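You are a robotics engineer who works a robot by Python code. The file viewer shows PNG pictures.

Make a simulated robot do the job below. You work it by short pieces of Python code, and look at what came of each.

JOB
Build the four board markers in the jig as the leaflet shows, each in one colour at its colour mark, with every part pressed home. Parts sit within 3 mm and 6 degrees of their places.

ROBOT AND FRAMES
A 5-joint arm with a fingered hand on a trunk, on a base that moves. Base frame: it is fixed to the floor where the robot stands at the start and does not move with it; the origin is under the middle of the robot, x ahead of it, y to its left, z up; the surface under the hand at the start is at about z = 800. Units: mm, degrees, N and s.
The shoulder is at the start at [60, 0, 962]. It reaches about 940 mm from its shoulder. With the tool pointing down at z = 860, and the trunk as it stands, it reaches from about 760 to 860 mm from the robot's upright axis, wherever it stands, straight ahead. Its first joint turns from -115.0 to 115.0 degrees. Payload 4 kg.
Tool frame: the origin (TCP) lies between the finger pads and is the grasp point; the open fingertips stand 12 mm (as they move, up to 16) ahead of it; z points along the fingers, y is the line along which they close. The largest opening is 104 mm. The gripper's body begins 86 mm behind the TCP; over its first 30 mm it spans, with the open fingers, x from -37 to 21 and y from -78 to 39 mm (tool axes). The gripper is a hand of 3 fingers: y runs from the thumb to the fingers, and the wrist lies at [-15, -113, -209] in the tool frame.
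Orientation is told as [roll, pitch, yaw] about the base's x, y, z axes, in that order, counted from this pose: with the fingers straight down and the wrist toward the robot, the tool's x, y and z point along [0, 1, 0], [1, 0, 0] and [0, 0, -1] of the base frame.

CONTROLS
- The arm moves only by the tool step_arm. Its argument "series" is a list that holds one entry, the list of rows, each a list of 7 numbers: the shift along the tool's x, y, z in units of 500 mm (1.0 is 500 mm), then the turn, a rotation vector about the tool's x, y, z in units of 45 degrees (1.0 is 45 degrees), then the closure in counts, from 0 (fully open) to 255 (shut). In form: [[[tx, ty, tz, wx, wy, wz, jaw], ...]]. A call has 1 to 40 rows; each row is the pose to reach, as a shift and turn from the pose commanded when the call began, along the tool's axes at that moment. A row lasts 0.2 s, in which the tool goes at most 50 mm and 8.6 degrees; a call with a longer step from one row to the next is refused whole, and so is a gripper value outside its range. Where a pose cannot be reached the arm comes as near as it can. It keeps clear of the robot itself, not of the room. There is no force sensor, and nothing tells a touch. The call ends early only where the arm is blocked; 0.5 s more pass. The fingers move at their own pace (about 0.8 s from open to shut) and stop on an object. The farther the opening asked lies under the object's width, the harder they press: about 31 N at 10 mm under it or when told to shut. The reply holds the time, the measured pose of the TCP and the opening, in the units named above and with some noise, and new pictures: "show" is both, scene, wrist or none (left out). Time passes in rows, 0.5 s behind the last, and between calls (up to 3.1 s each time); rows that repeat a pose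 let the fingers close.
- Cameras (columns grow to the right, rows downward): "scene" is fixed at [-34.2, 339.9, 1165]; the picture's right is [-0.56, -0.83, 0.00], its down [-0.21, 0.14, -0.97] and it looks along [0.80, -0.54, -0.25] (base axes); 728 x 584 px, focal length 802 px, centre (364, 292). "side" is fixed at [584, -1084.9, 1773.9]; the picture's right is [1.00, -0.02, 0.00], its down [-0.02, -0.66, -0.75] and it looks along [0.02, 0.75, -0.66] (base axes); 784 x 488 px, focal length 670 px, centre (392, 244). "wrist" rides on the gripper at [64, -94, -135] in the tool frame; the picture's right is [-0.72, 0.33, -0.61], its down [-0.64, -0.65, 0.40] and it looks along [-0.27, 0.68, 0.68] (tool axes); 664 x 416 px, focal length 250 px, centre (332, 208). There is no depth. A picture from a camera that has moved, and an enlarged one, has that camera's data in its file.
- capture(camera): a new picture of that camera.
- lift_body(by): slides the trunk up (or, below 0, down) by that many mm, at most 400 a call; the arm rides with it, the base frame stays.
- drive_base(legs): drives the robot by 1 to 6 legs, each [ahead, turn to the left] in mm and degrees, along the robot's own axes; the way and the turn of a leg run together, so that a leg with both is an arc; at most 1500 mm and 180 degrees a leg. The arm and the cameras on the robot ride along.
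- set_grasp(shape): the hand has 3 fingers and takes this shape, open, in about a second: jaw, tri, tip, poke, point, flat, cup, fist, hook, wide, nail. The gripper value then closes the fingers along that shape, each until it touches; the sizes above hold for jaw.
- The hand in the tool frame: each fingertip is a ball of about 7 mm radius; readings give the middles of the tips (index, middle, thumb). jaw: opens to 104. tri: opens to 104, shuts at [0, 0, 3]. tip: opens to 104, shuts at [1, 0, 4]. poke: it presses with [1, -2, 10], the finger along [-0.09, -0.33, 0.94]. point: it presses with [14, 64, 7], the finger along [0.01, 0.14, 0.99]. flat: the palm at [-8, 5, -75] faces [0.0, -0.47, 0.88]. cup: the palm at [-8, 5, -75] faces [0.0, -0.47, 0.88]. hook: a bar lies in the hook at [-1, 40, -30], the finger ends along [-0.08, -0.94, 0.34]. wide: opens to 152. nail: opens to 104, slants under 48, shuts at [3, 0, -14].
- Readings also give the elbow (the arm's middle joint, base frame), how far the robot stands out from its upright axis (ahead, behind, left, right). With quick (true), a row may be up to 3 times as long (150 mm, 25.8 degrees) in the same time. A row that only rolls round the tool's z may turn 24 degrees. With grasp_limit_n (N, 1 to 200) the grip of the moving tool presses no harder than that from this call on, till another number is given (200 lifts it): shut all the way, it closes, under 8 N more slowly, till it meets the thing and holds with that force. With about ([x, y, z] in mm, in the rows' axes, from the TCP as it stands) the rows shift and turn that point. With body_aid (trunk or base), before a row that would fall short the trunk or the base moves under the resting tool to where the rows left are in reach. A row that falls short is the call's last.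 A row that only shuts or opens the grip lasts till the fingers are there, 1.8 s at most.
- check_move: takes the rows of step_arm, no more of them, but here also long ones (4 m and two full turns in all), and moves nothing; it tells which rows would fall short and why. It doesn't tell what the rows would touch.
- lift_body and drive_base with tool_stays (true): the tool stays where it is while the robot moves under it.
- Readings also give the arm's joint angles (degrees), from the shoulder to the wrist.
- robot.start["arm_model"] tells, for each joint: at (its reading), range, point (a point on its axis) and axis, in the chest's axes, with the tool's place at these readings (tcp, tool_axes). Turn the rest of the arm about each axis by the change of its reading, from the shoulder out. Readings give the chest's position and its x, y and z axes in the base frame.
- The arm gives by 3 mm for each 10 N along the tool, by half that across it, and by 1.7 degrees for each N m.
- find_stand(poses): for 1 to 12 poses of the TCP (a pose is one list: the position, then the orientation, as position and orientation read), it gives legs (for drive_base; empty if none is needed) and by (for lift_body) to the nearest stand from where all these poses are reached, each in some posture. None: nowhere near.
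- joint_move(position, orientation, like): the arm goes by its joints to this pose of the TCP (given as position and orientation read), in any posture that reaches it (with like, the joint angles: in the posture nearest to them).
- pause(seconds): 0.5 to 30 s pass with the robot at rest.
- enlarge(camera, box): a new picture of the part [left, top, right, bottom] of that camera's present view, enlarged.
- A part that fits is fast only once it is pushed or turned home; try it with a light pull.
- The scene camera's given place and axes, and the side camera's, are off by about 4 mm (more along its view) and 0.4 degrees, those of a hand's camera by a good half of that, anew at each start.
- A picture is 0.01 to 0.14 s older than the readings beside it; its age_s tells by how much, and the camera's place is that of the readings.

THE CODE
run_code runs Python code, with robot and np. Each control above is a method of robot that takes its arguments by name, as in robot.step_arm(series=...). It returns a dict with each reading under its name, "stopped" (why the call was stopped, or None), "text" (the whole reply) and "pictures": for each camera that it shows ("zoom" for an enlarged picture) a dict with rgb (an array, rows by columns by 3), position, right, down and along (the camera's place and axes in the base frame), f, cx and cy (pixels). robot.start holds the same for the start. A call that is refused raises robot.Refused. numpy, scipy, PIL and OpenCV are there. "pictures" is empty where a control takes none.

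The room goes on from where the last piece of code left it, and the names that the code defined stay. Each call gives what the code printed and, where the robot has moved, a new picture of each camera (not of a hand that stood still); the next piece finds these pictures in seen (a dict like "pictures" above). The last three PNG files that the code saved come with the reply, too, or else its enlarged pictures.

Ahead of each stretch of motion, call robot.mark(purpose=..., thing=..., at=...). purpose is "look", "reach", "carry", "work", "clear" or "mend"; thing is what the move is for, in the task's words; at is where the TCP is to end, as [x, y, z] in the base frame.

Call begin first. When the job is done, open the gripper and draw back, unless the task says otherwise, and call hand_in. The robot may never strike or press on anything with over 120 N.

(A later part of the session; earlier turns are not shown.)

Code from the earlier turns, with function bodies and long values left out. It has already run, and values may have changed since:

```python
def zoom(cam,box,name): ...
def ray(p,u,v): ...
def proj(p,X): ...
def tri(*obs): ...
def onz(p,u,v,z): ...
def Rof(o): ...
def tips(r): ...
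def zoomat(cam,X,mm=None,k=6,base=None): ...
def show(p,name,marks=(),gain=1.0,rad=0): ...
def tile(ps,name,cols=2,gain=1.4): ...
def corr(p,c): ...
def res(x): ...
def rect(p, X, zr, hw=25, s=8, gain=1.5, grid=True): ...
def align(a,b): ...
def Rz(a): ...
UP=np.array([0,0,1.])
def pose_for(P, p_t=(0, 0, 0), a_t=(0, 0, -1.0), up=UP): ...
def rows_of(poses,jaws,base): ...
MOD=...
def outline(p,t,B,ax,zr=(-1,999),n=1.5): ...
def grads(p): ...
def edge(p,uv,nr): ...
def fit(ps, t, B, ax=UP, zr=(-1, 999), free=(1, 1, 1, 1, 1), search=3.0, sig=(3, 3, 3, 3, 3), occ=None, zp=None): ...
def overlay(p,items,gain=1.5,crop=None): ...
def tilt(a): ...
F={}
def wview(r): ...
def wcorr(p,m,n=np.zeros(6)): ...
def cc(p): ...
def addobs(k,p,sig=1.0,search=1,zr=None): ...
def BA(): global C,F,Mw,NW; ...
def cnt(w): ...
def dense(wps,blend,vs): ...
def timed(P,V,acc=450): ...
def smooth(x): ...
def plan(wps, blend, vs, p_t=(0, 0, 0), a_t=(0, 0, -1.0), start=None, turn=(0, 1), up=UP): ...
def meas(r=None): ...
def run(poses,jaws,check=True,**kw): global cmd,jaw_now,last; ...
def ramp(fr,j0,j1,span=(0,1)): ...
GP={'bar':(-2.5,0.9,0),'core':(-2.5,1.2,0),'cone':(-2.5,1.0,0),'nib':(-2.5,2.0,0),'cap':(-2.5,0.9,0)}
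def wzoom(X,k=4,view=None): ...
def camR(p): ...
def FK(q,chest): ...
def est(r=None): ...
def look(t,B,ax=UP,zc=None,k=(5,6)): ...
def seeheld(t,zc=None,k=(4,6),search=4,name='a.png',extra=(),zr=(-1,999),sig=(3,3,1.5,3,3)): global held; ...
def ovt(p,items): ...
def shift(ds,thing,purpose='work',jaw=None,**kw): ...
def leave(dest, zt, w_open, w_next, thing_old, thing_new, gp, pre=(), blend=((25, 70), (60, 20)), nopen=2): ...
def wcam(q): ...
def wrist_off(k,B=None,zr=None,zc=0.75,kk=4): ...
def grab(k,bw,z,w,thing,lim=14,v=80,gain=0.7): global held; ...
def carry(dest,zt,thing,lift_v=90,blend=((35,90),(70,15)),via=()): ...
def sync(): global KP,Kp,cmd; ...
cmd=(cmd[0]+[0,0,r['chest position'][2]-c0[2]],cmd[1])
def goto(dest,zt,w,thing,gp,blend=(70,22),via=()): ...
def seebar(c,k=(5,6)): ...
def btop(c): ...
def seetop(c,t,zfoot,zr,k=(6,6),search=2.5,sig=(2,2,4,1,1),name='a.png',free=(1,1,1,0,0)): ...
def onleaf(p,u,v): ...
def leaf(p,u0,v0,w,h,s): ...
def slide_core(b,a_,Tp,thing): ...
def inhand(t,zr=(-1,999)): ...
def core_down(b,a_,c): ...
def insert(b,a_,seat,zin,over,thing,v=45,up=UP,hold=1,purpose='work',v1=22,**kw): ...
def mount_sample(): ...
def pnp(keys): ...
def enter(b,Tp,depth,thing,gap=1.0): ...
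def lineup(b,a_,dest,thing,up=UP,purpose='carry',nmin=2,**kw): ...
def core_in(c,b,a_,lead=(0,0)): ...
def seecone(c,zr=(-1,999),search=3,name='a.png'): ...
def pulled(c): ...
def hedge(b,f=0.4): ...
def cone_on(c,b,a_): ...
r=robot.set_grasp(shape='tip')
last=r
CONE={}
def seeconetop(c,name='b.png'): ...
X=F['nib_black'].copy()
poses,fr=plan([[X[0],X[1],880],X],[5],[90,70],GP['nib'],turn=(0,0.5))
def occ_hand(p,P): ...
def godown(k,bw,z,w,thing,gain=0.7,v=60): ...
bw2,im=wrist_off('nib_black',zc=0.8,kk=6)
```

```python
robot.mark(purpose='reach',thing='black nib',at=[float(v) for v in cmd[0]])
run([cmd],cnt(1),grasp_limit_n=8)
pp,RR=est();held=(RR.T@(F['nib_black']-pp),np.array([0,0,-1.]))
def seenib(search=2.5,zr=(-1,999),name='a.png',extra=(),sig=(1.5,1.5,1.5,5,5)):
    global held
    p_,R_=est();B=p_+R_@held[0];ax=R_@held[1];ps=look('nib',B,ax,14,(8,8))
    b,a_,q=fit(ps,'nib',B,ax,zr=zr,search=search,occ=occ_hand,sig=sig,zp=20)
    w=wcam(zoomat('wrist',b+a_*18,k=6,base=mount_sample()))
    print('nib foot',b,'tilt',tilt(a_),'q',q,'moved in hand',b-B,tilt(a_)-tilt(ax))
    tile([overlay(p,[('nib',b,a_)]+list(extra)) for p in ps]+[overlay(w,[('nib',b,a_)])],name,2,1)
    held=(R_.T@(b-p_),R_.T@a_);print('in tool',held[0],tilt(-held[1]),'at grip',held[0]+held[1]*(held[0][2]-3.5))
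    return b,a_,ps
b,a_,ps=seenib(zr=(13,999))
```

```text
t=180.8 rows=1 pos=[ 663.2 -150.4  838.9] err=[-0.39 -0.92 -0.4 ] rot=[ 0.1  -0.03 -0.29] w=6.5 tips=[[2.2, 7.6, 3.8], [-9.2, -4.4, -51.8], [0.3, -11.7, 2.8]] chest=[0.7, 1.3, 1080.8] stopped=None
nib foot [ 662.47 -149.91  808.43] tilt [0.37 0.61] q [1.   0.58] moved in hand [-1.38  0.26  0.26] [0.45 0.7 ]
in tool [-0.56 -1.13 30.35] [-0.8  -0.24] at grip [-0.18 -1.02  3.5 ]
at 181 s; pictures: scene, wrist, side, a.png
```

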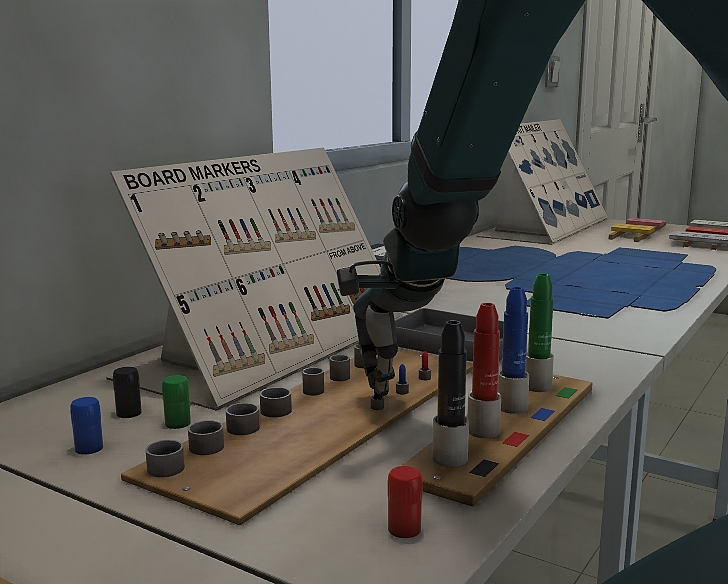

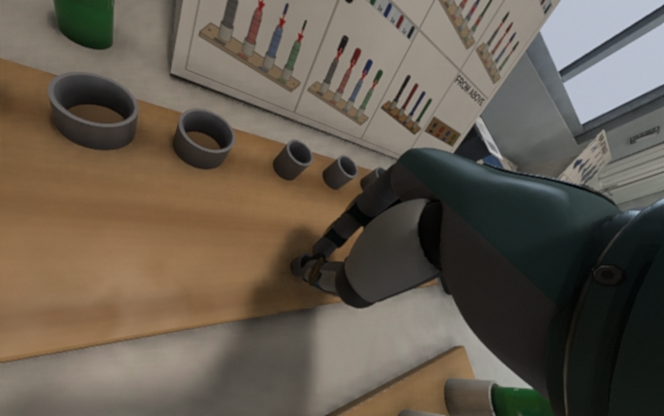

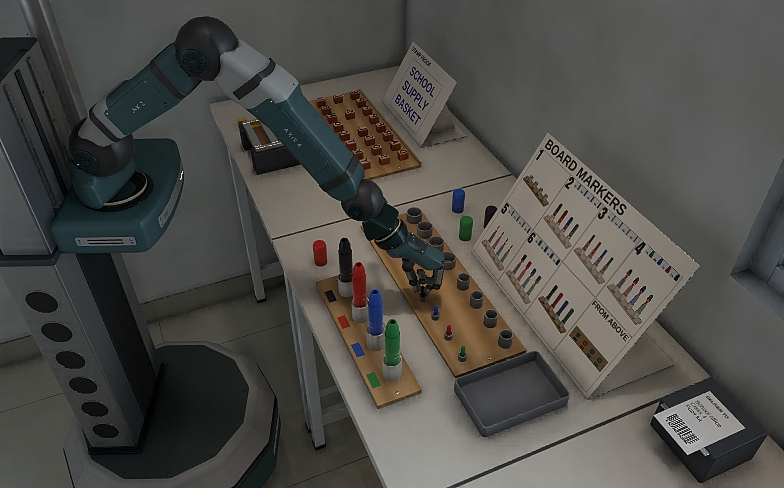

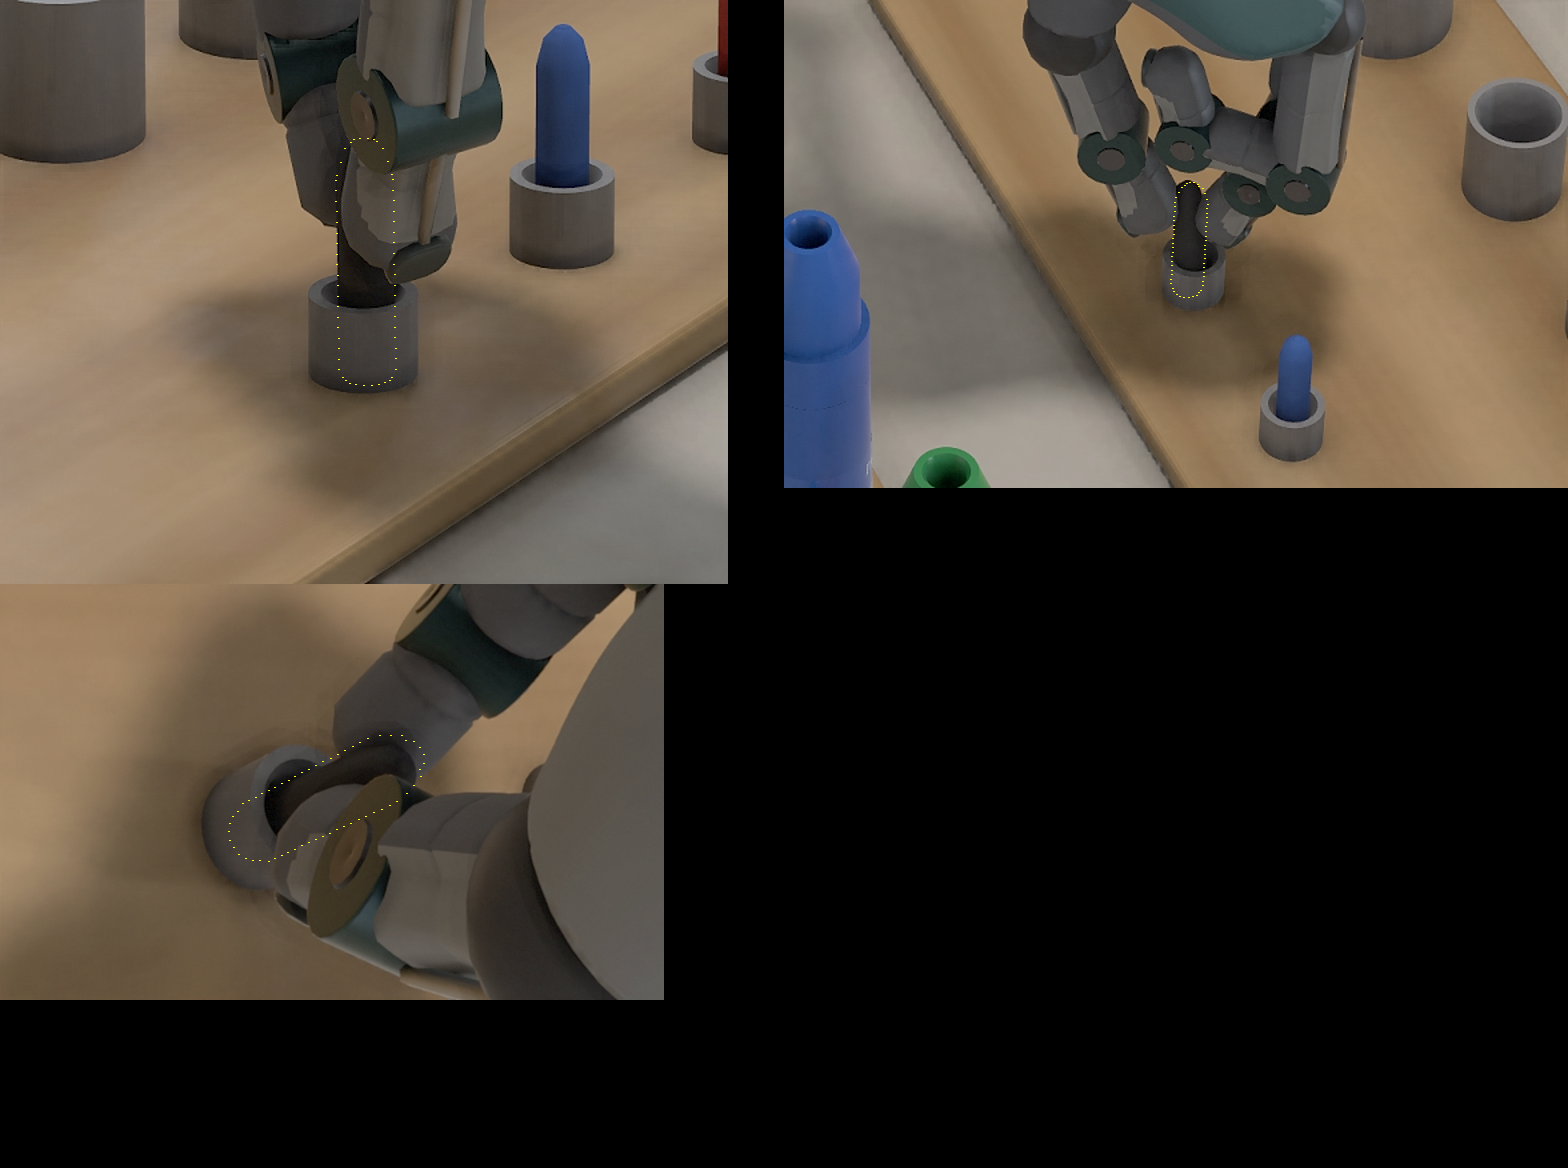

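```python
shift([1.5,4,6,7],'black nib',purpose='carry')
b,a_,ps=seenib(zr=(6,999))
```

```text
t=181.9 rows=4 pos=[ 663.2 -150.7  846.9] err=[-0.39 -1.22  0.6 ] rot=[ 0.1  -0.03 -0.29] w=3.9 tips=[[1.3, 7.1, 3.2], [-8.4, -3.2, -59.2], [0.3, -11.7, 2.8]] chest=[0.6, 1.3, 1080.9] stopped=None
nib foot [ 662.95 -149.92  816.05] tilt [-1.13 -0.24] q [1.   0.89] moved in hand [ 0.46  0.77 -0.41] [-1.51 -0.88]
in tool [ 0.31 -0.89 30.76] [0.46 0.97] at grip [ 0.1  -1.36  3.5 ]
at 182 s; pictures: scene, wrist, side, a.png
```

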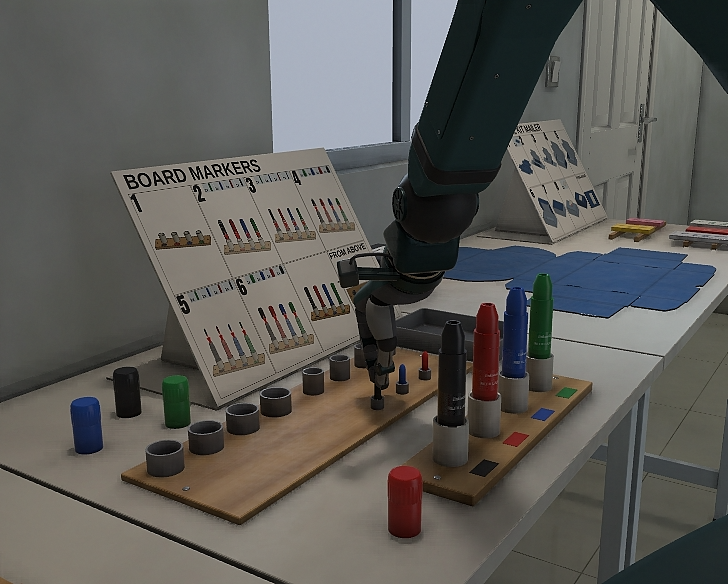

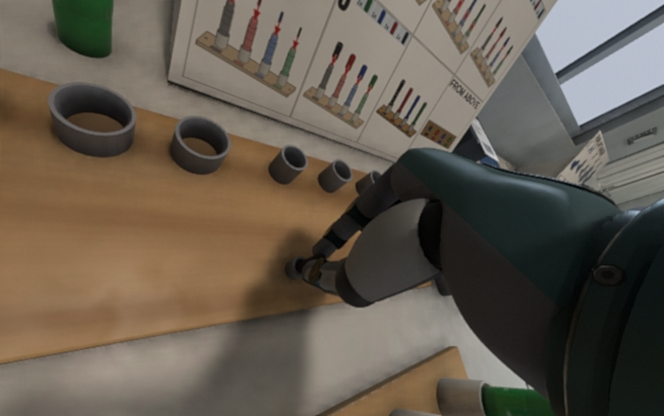

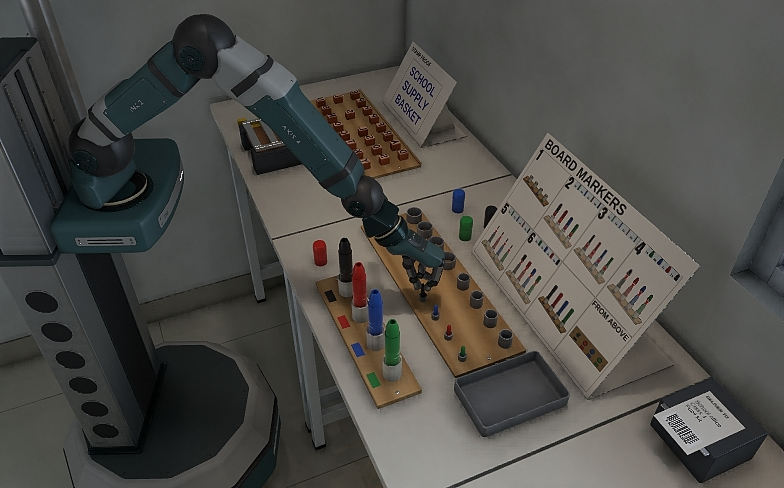

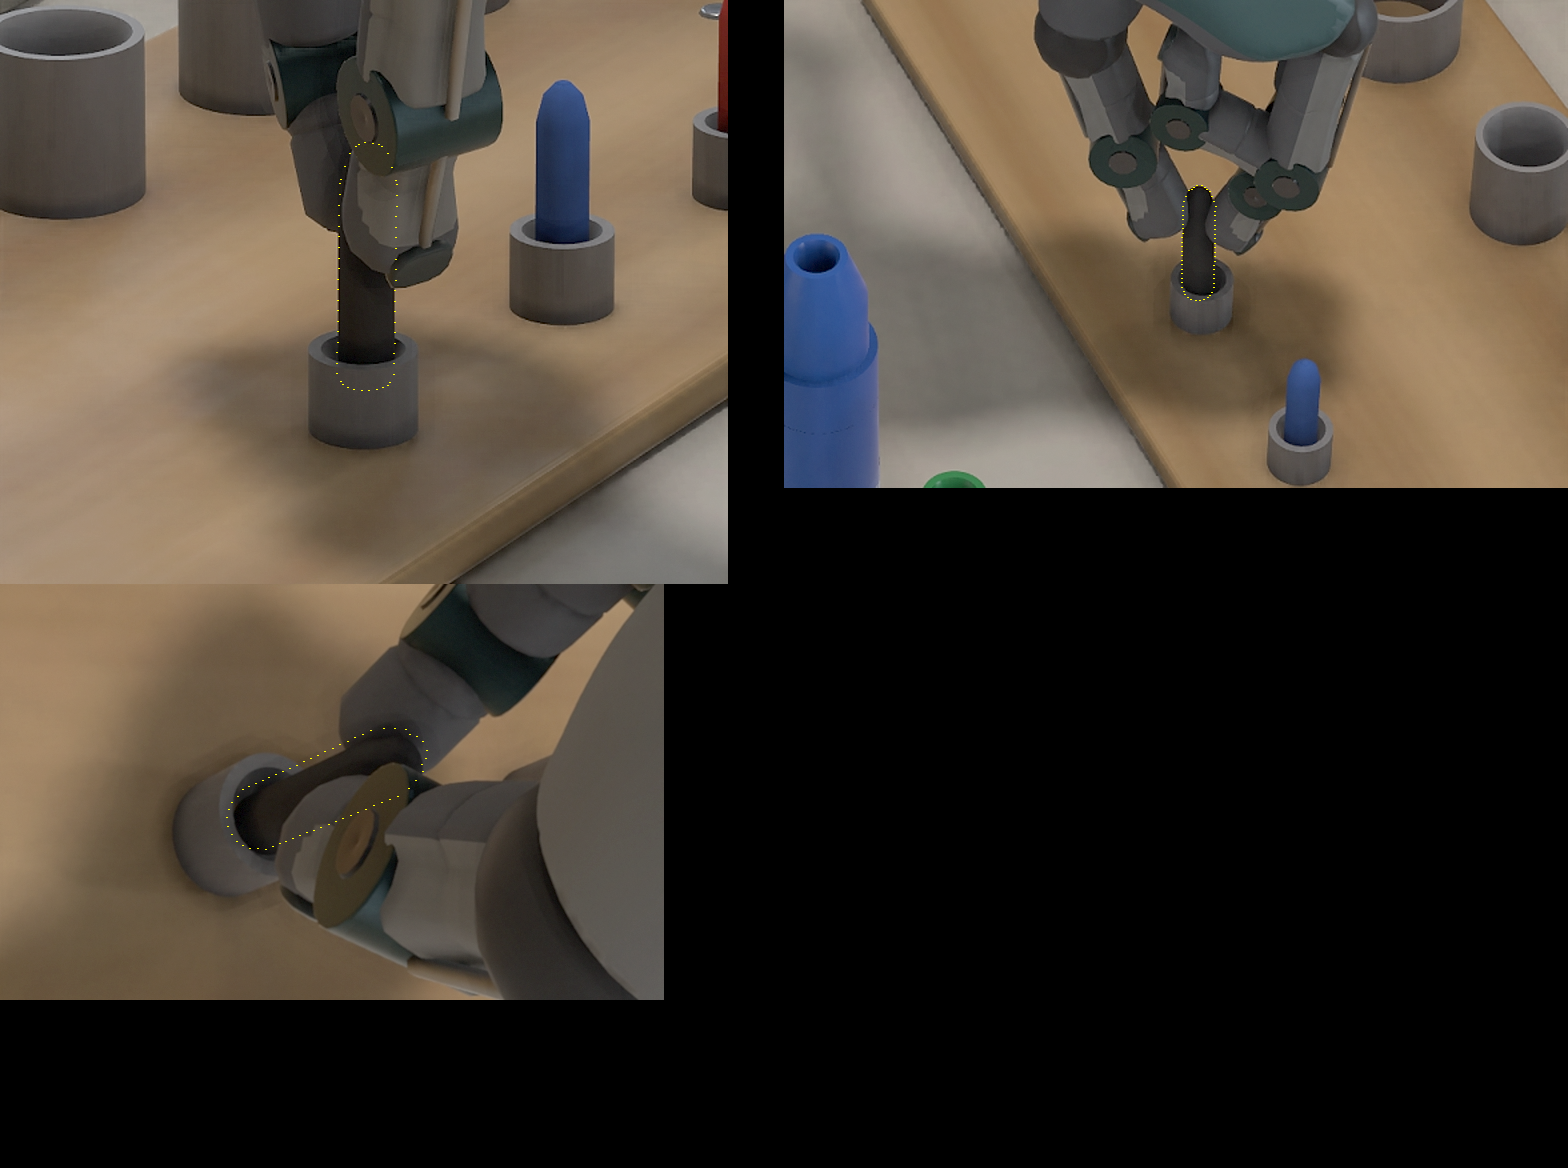

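```python
Tp=CONE['black']
held=(held[0],np.array([0,0,-1.]))
carry(Tp+[0,0,5.5],974,'black nib',lift_v=160,blend=((115,70),(45,13)))
def conem(c): return ('cone',CONE[c]-[0,0,42.6],UP)
b,a_,ps=seenib(search=3,extra=[conem('black')],sig=(2,2,1.5,5,5));print('off',b-Tp)
```

```text
t=184.2 rows=10 pos=[ 512.  -130.7  987.7] err=[-1.48 -0.77  1.84] rot=[-0.19  0.06  0.03] w=3.9 tips=[[1.3, 7.1, 3.2], [-8.4, -3.2, -59.2], [0.3, -11.7, 2.8]] chest=[0.6, 1.3, 1080.9] stopped=None
sync [-0.94  0.08  1.45 -0.13  0.04  0.02] -> [-0.18  0.03  0.34 -0.01  0.01  0.  ]
nib foot [ 509.85 -129.61  956.93] tilt [ 3.25 -0.3 ] q [0.97 0.83] moved in hand [-1.92 -0.27  0.38] [ 3.21 -0.43]
in tool [-0.53 -2.63 30.38] [-0.58 -3.18] at grip [-0.26 -1.14  3.54]
off [-2.88 -0.26  7.32]
at 184 s; pictures: scene, wrist, side, a.png
```

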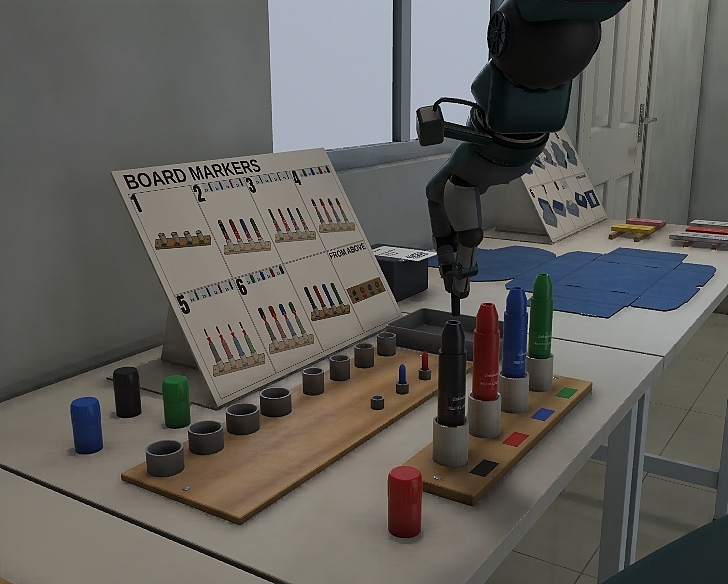

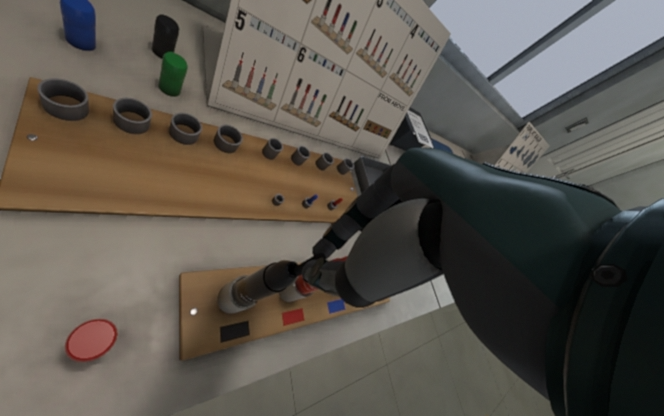

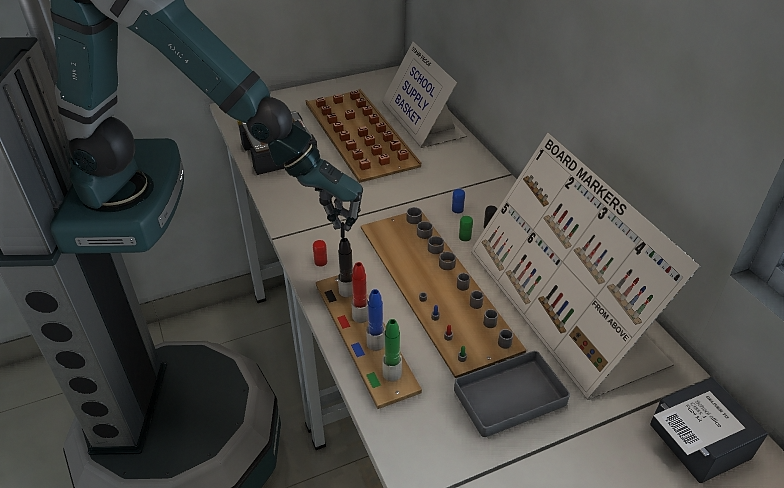

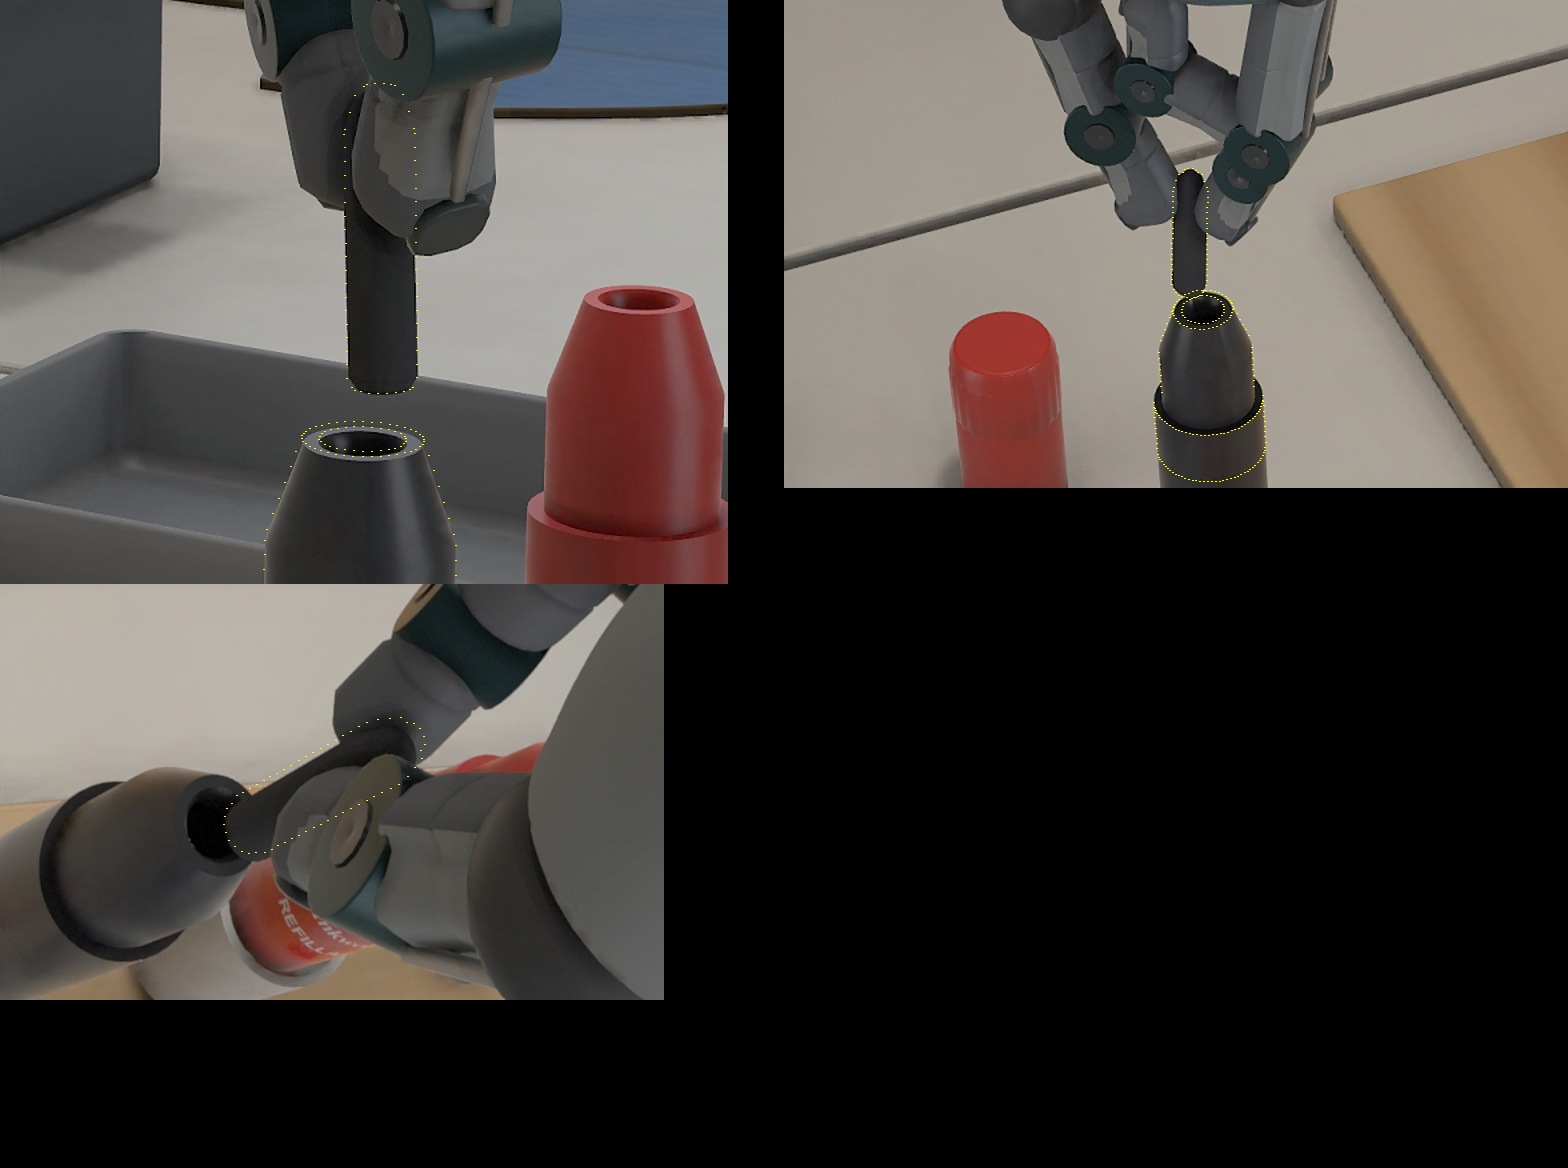

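```python
lineup(hedge(b,0.3),a_,Tp+[0,0,2.5],'black nib')
b,a_,ps=seenib(search=2.5,extra=[conem('black')]);print('off',b-Tp)
```

```text
t=185.1 rows=3 pos=[ 514.9 -130.   982.7] err=[ 0.61 -0.5   1.19] rot=[ 0.06  0.16 -0.02] w=3.9 tips=[[1.3, 7.1, 3.2], [-8.4, -3.2, -59.2], [0.3, -11.7, 2.8]] chest=[0.5, 1.4, 1080.9] stopped=None
nib foot [ 512.59 -128.84  952.6 ] tilt [ 0.98 -1.05] q [0.94 0.81] moved in hand [-1.32  0.36  0.32] [ 0.85 -0.87]
in tool [-0.61 -3.98 29.99] [-0.02 -4.27] at grip [-0.6  -2.01  3.57]
off [-0.14  0.52  2.99]
at 185 s; pictures: scene, wrist, side, a.png
```

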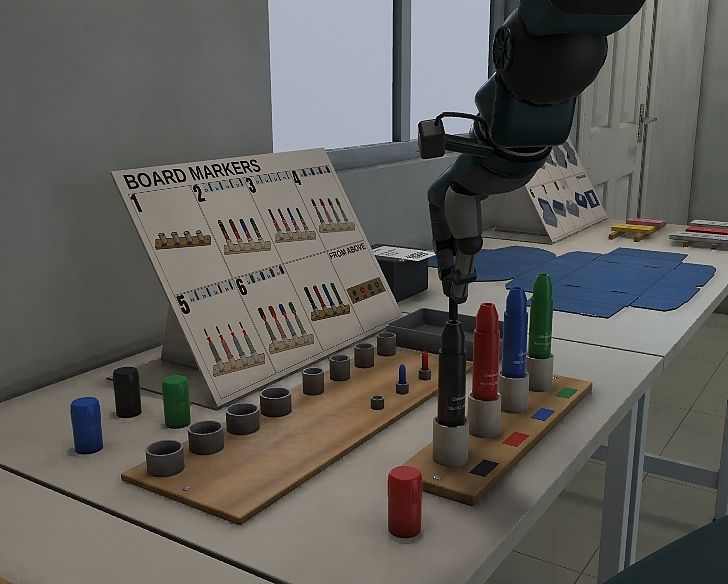

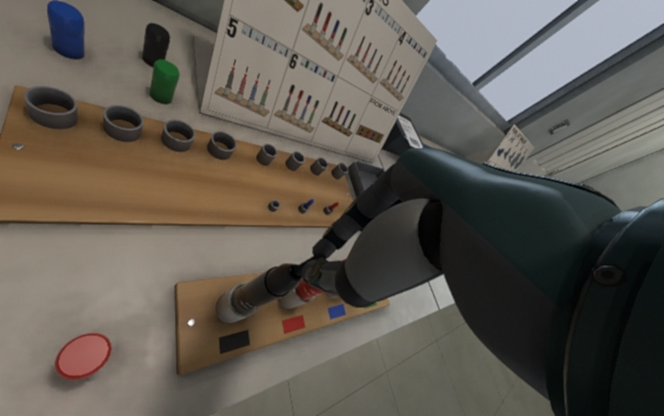

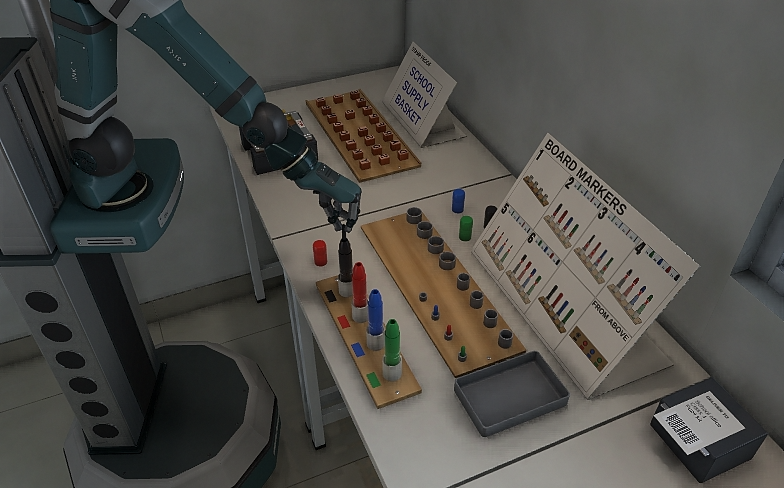

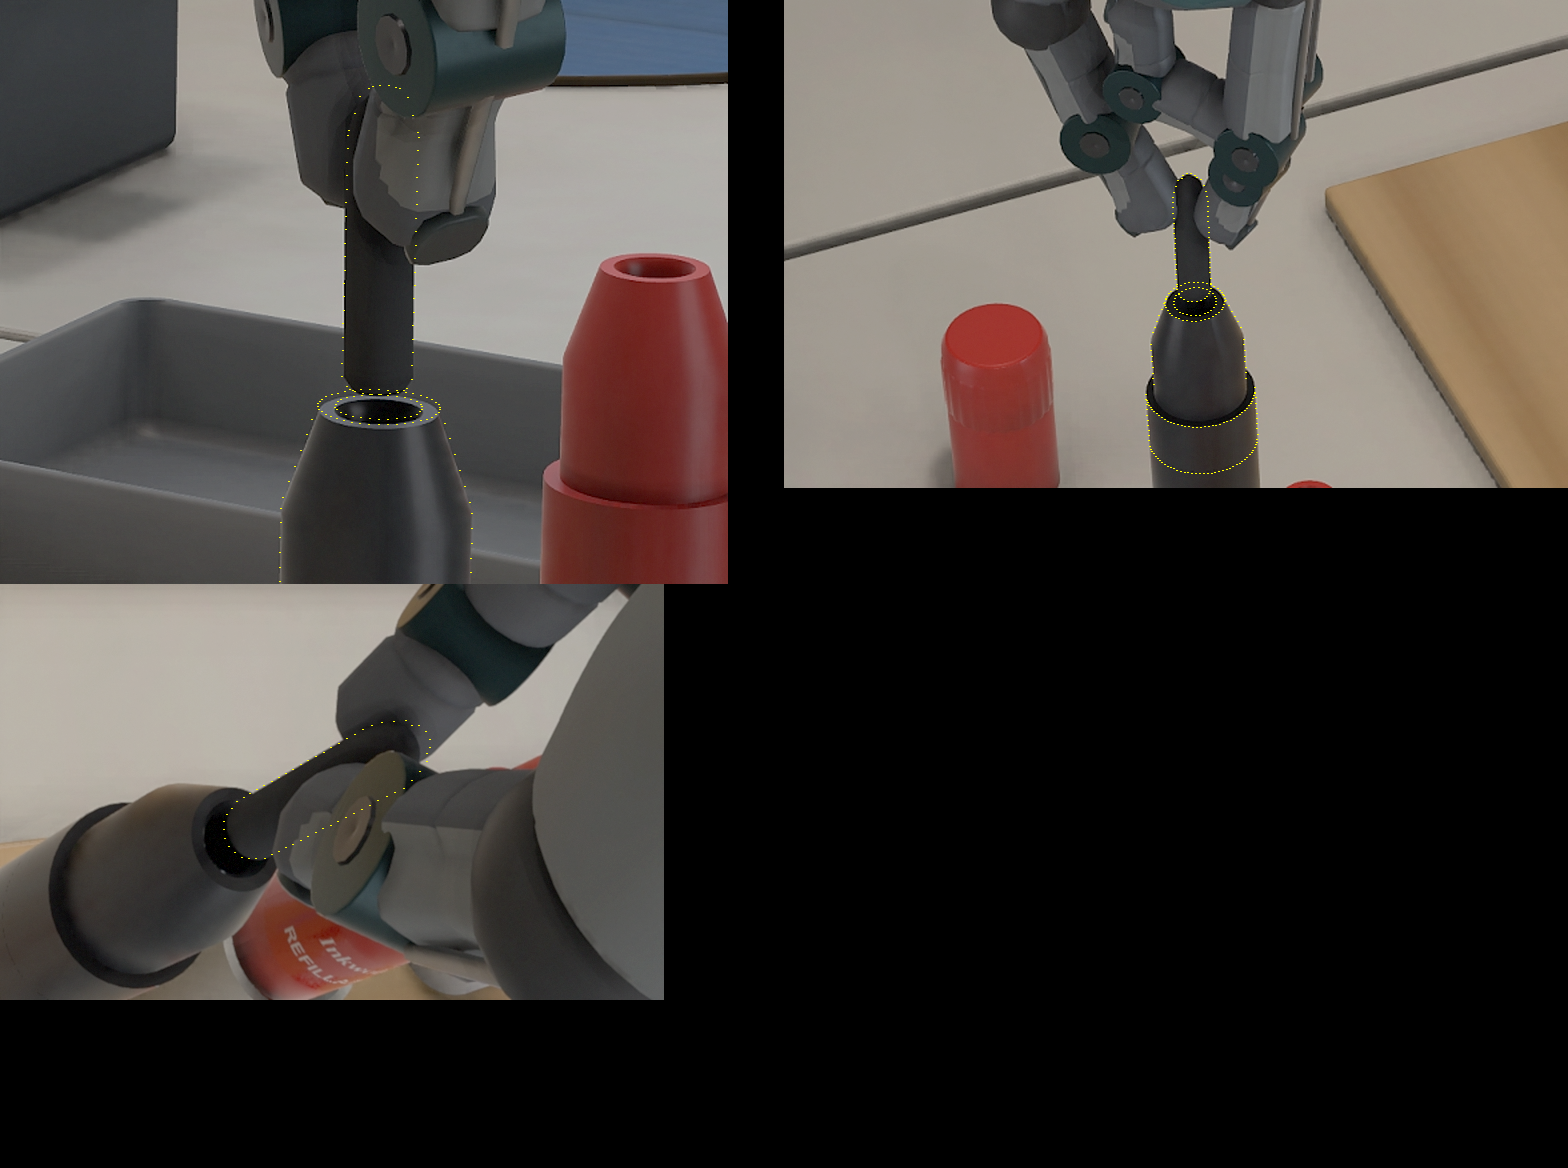

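```python
import inspect
insert(b,a_,[Tp[0],Tp[1],941.0],9.5,0,'black nib',v=30,v1=18)
b,a_,ps=seenib(zr=(11,999),extra=[conem('black')])
```

```text
t=186.0 rows=3 pos=[ 513.9 -131.   970.2] err=[-0.04 -1.53  0.25] rot=[-0.09  0.07  0.06] w=3.9 tips=[[1.3, 7.1, 3.2], [-8.4, -3.2, -59.2], [0.3, -11.7, 2.8]] chest=[0.6, 1.4, 1080.9] stopped=None
nib foot [ 512.32 -130.49  940.32] tilt [-0.04  0.28] q [1.   0.67] moved in hand [ 0.29  0.21 -0.01] [-0.01  0.09]
in tool [-0.32 -3.78 30.01] [-0.1  -4.24] at grip [-0.28 -1.82  3.57]
at 186 s; pictures: scene, wrist, side, a.png
```

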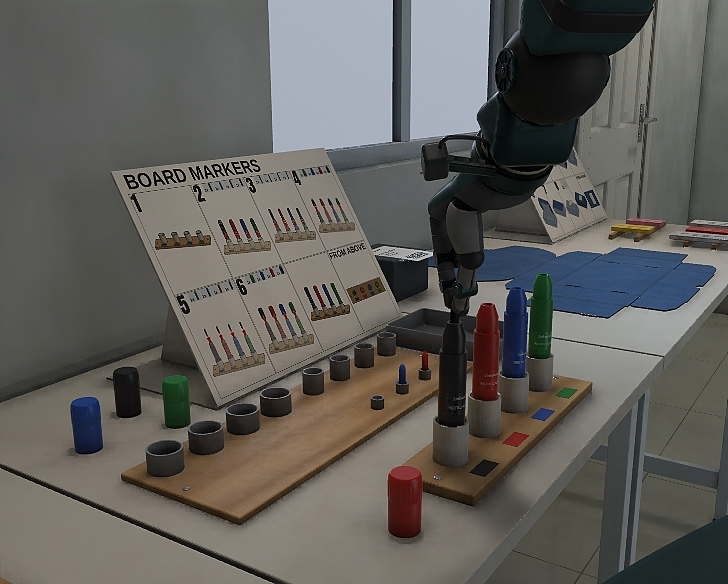

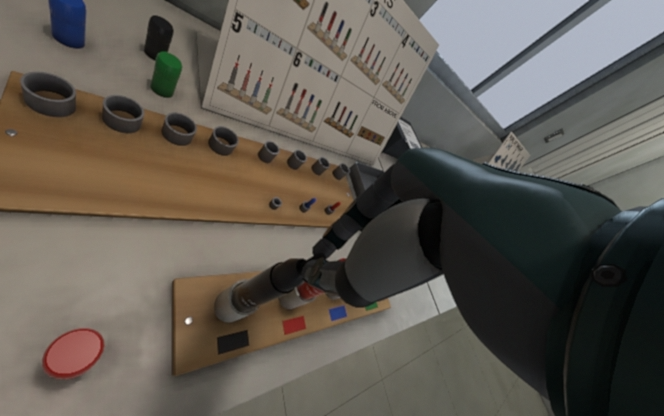

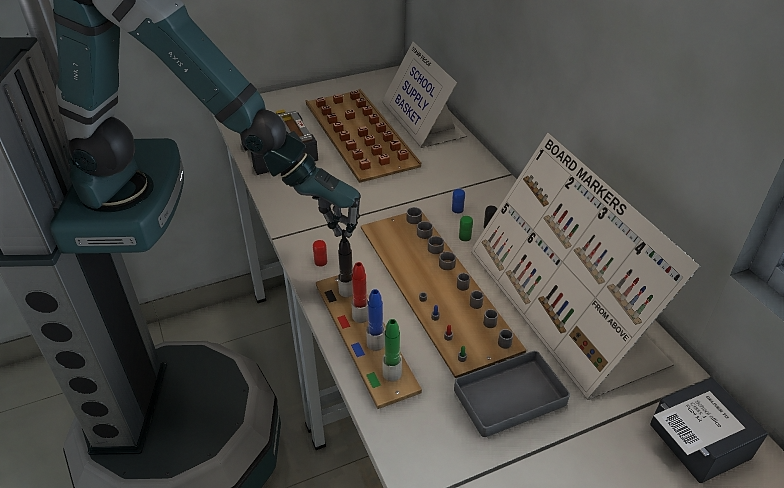

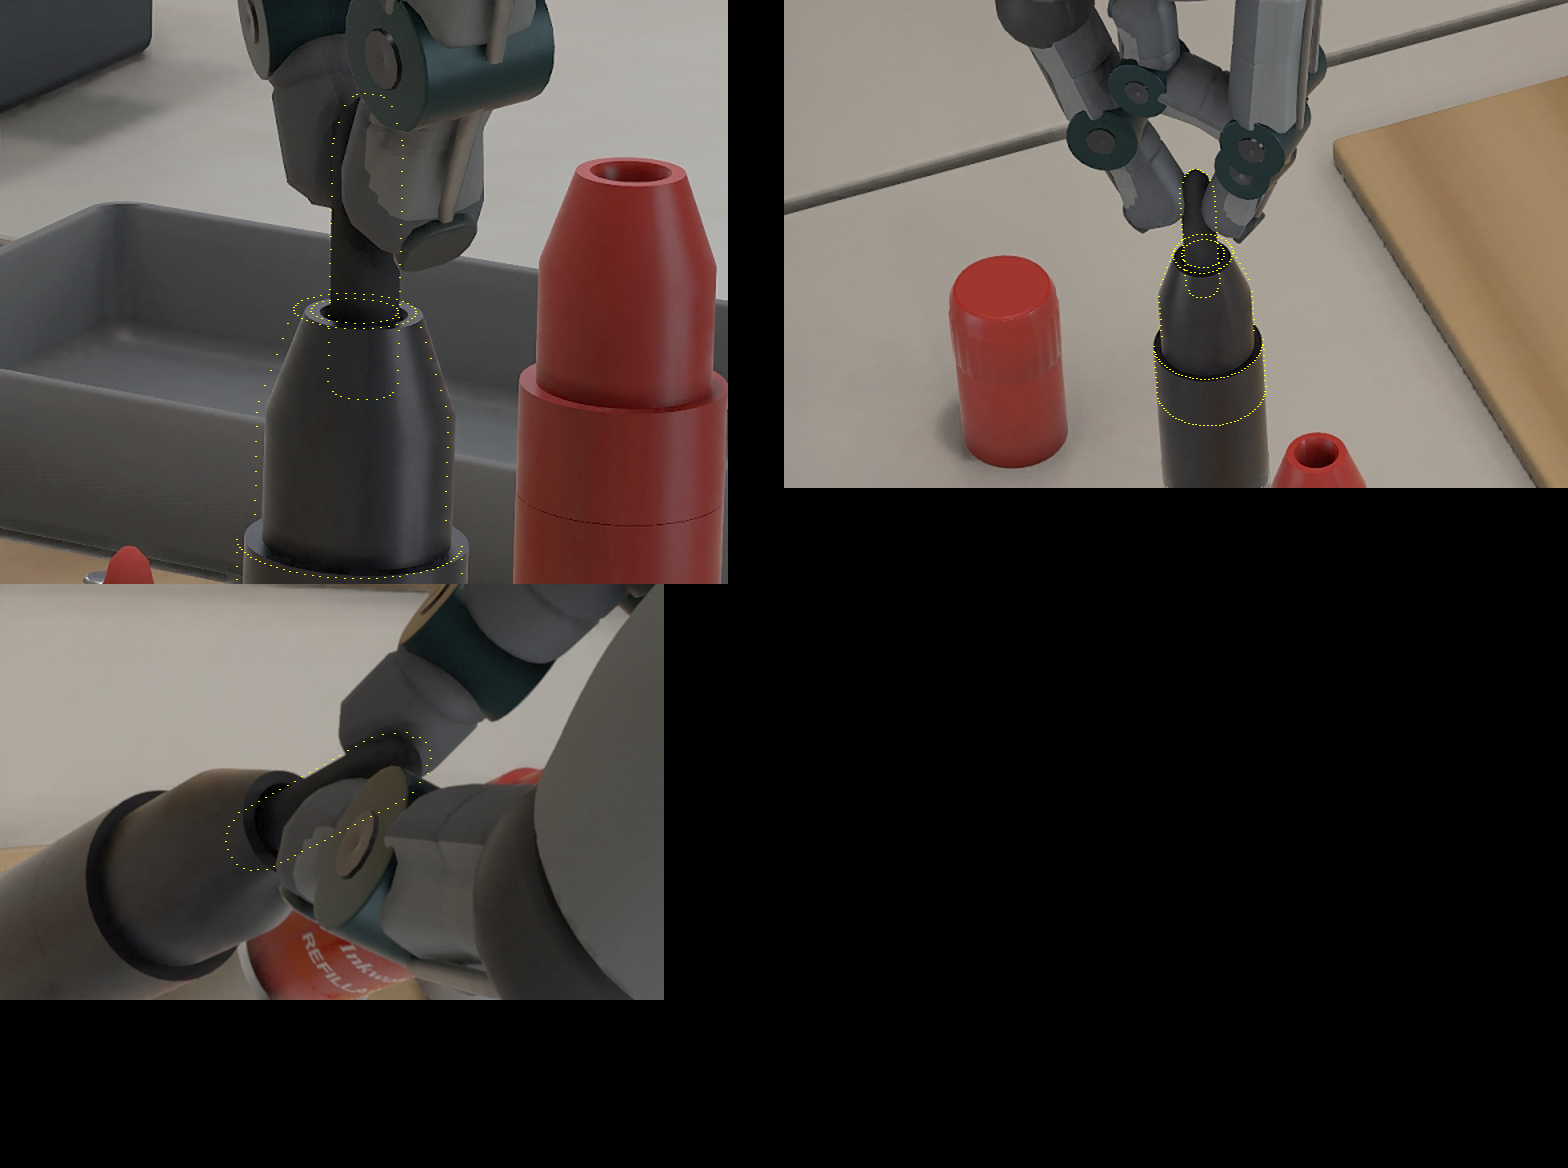

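```python
from PIL import Image
r=robot.enlarge(camera='scene',box=[180,300,280,390]);Image.fromarray(r['pictures']['zoom']['rgb']).resize((1200,1080),Image.LANCZOS).save('l5.png')
r=robot.enlarge(camera='scene',box=[240,270,370,370]);im=Image.fromarray(r['pictures']['zoom']['rgb']);im.resize((im.width*2,im.height*2),Image.LANCZOS).save('l6.png')
print(MOD['nib']);print(MOD['cap']);print(MOD['cone'])
```

```text
{'L': 35.6, 'sil': [(1, 4, 29.5, 4), (30, 3.9, 34, 2.7)], 'rim': [(35, 1.8, 'back'), (0, 3.5, 'front')]}
{'L': 53, 'sil': [(1, 14, 27, 14), (29, 14.5, 46, 14.5)], 'rim': [(53, 12.3, 'back'), (0, 13.6, 'front')]}
{'L': 43, 'sil': [(0, 13, 15, 13), (18, 11, 30.5, 11), (31.5, 10.8, 43, 7)], 'rim': [(43, 7, 'full'), (43, 5, 'full'), (0, 13, 'front'), (15, 13, 'front')]}
at 186 s; pictures: l5.png, l6.png
```

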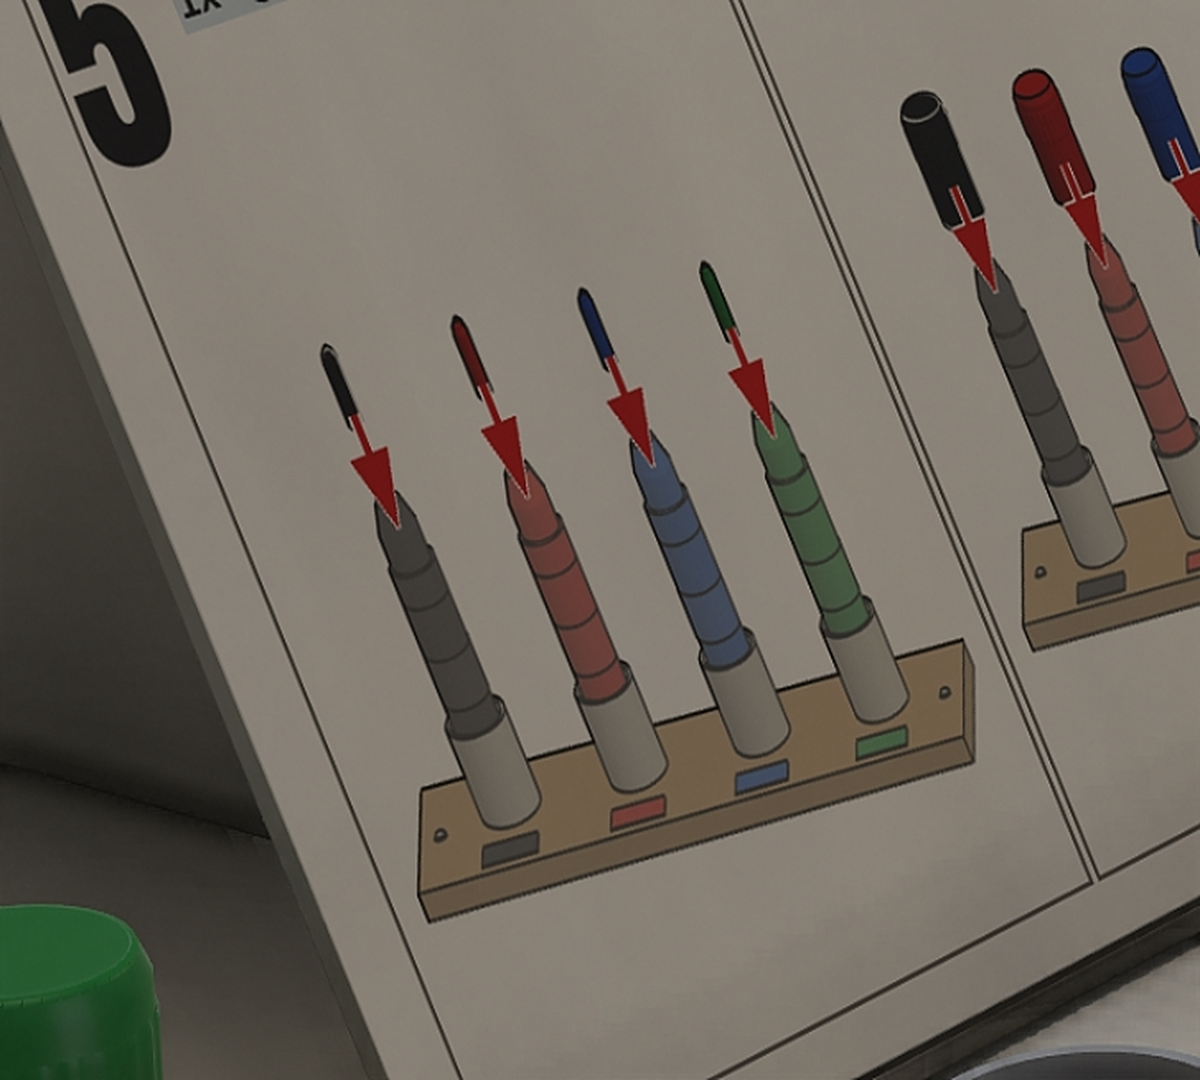

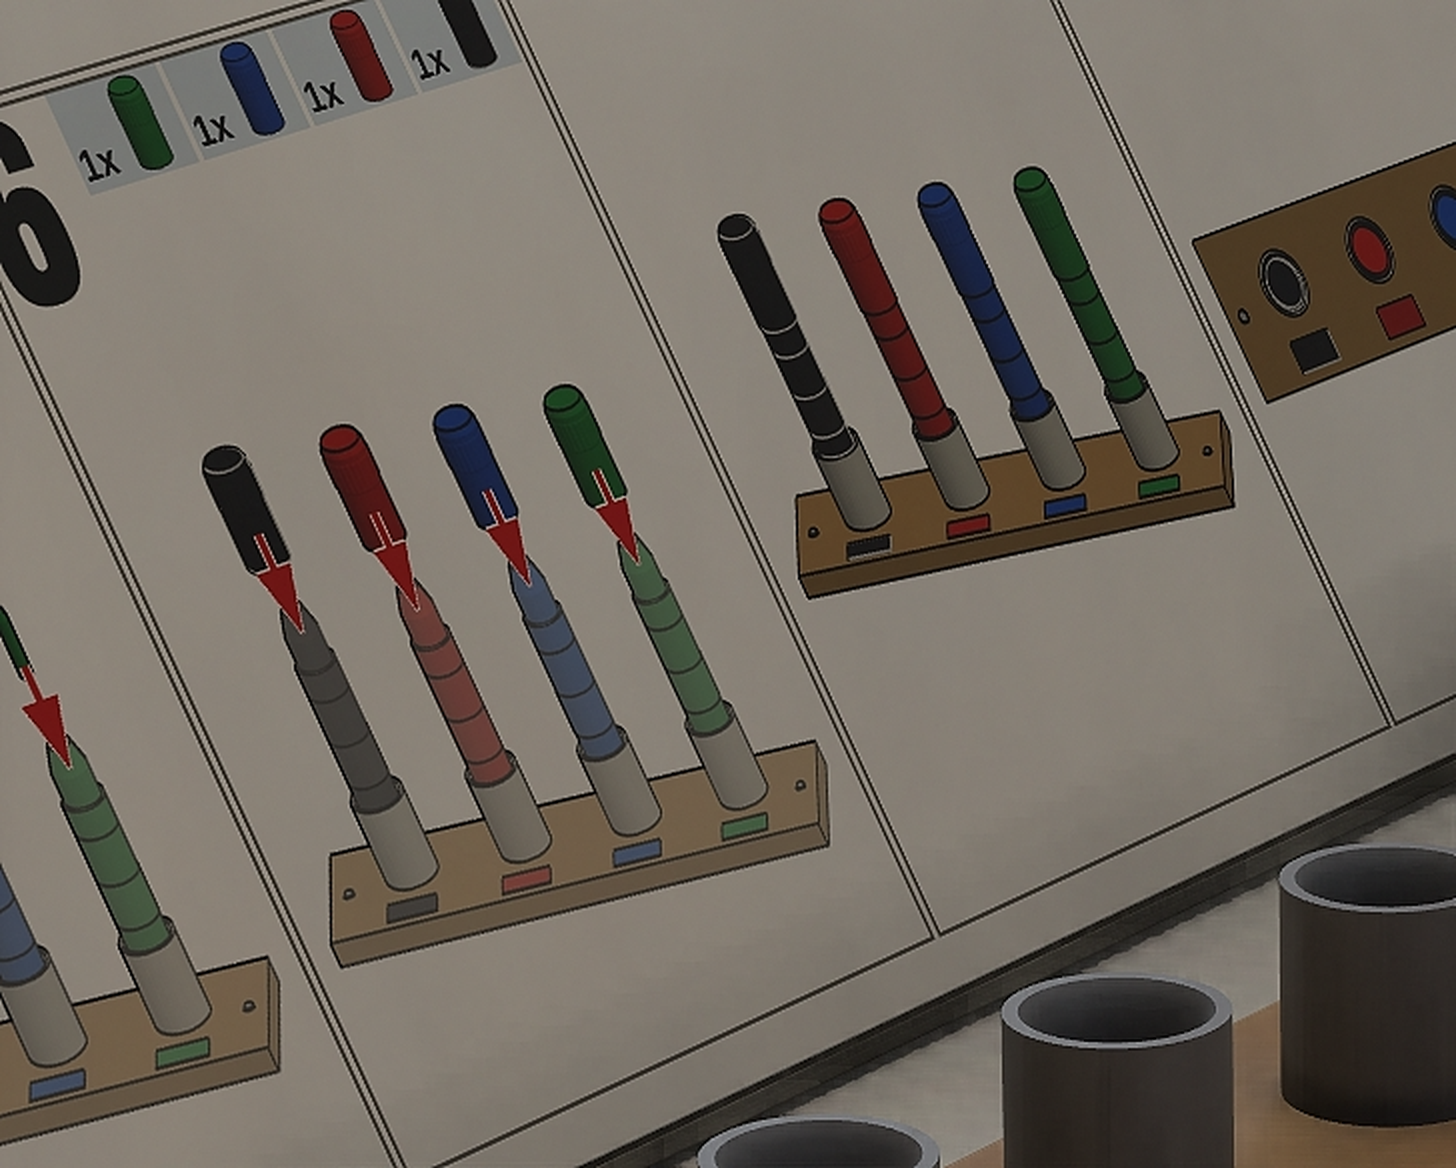

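```python
shift([[0.1,0.4,-5],[0.2,0.6,-9],[0.2,0.6,-11.5]],'black nib')
b,a_,ps=seenib(zr=(21,999),extra=[conem('black')])
```

```text
t=186.8 rows=3 pos=[ 515.2 -129.9  960.5] err=[ 1.06 -1.03  2.05] rot=[-0.12 -0.02  0.06] w=3.9 tips=[[1.3, 7.1, 3.2], [-8.4, -3.2, -59.2], [0.3, -11.7, 2.8]] chest=[0.3, 1.4, 1081.0] stopped=None
nib foot [ 515.17 -129.09  930.23] tilt [-2.9   0.25] q [0.   0.87] moved in hand [1.57 0.19 0.18] [-2.81 -0.01]
in tool [ 0.33 -2.33 29.95] [ 0.76 -1.56] at grip [-0.02 -1.61  3.51]
at 187 s; pictures: scene, wrist, side, a.png
```

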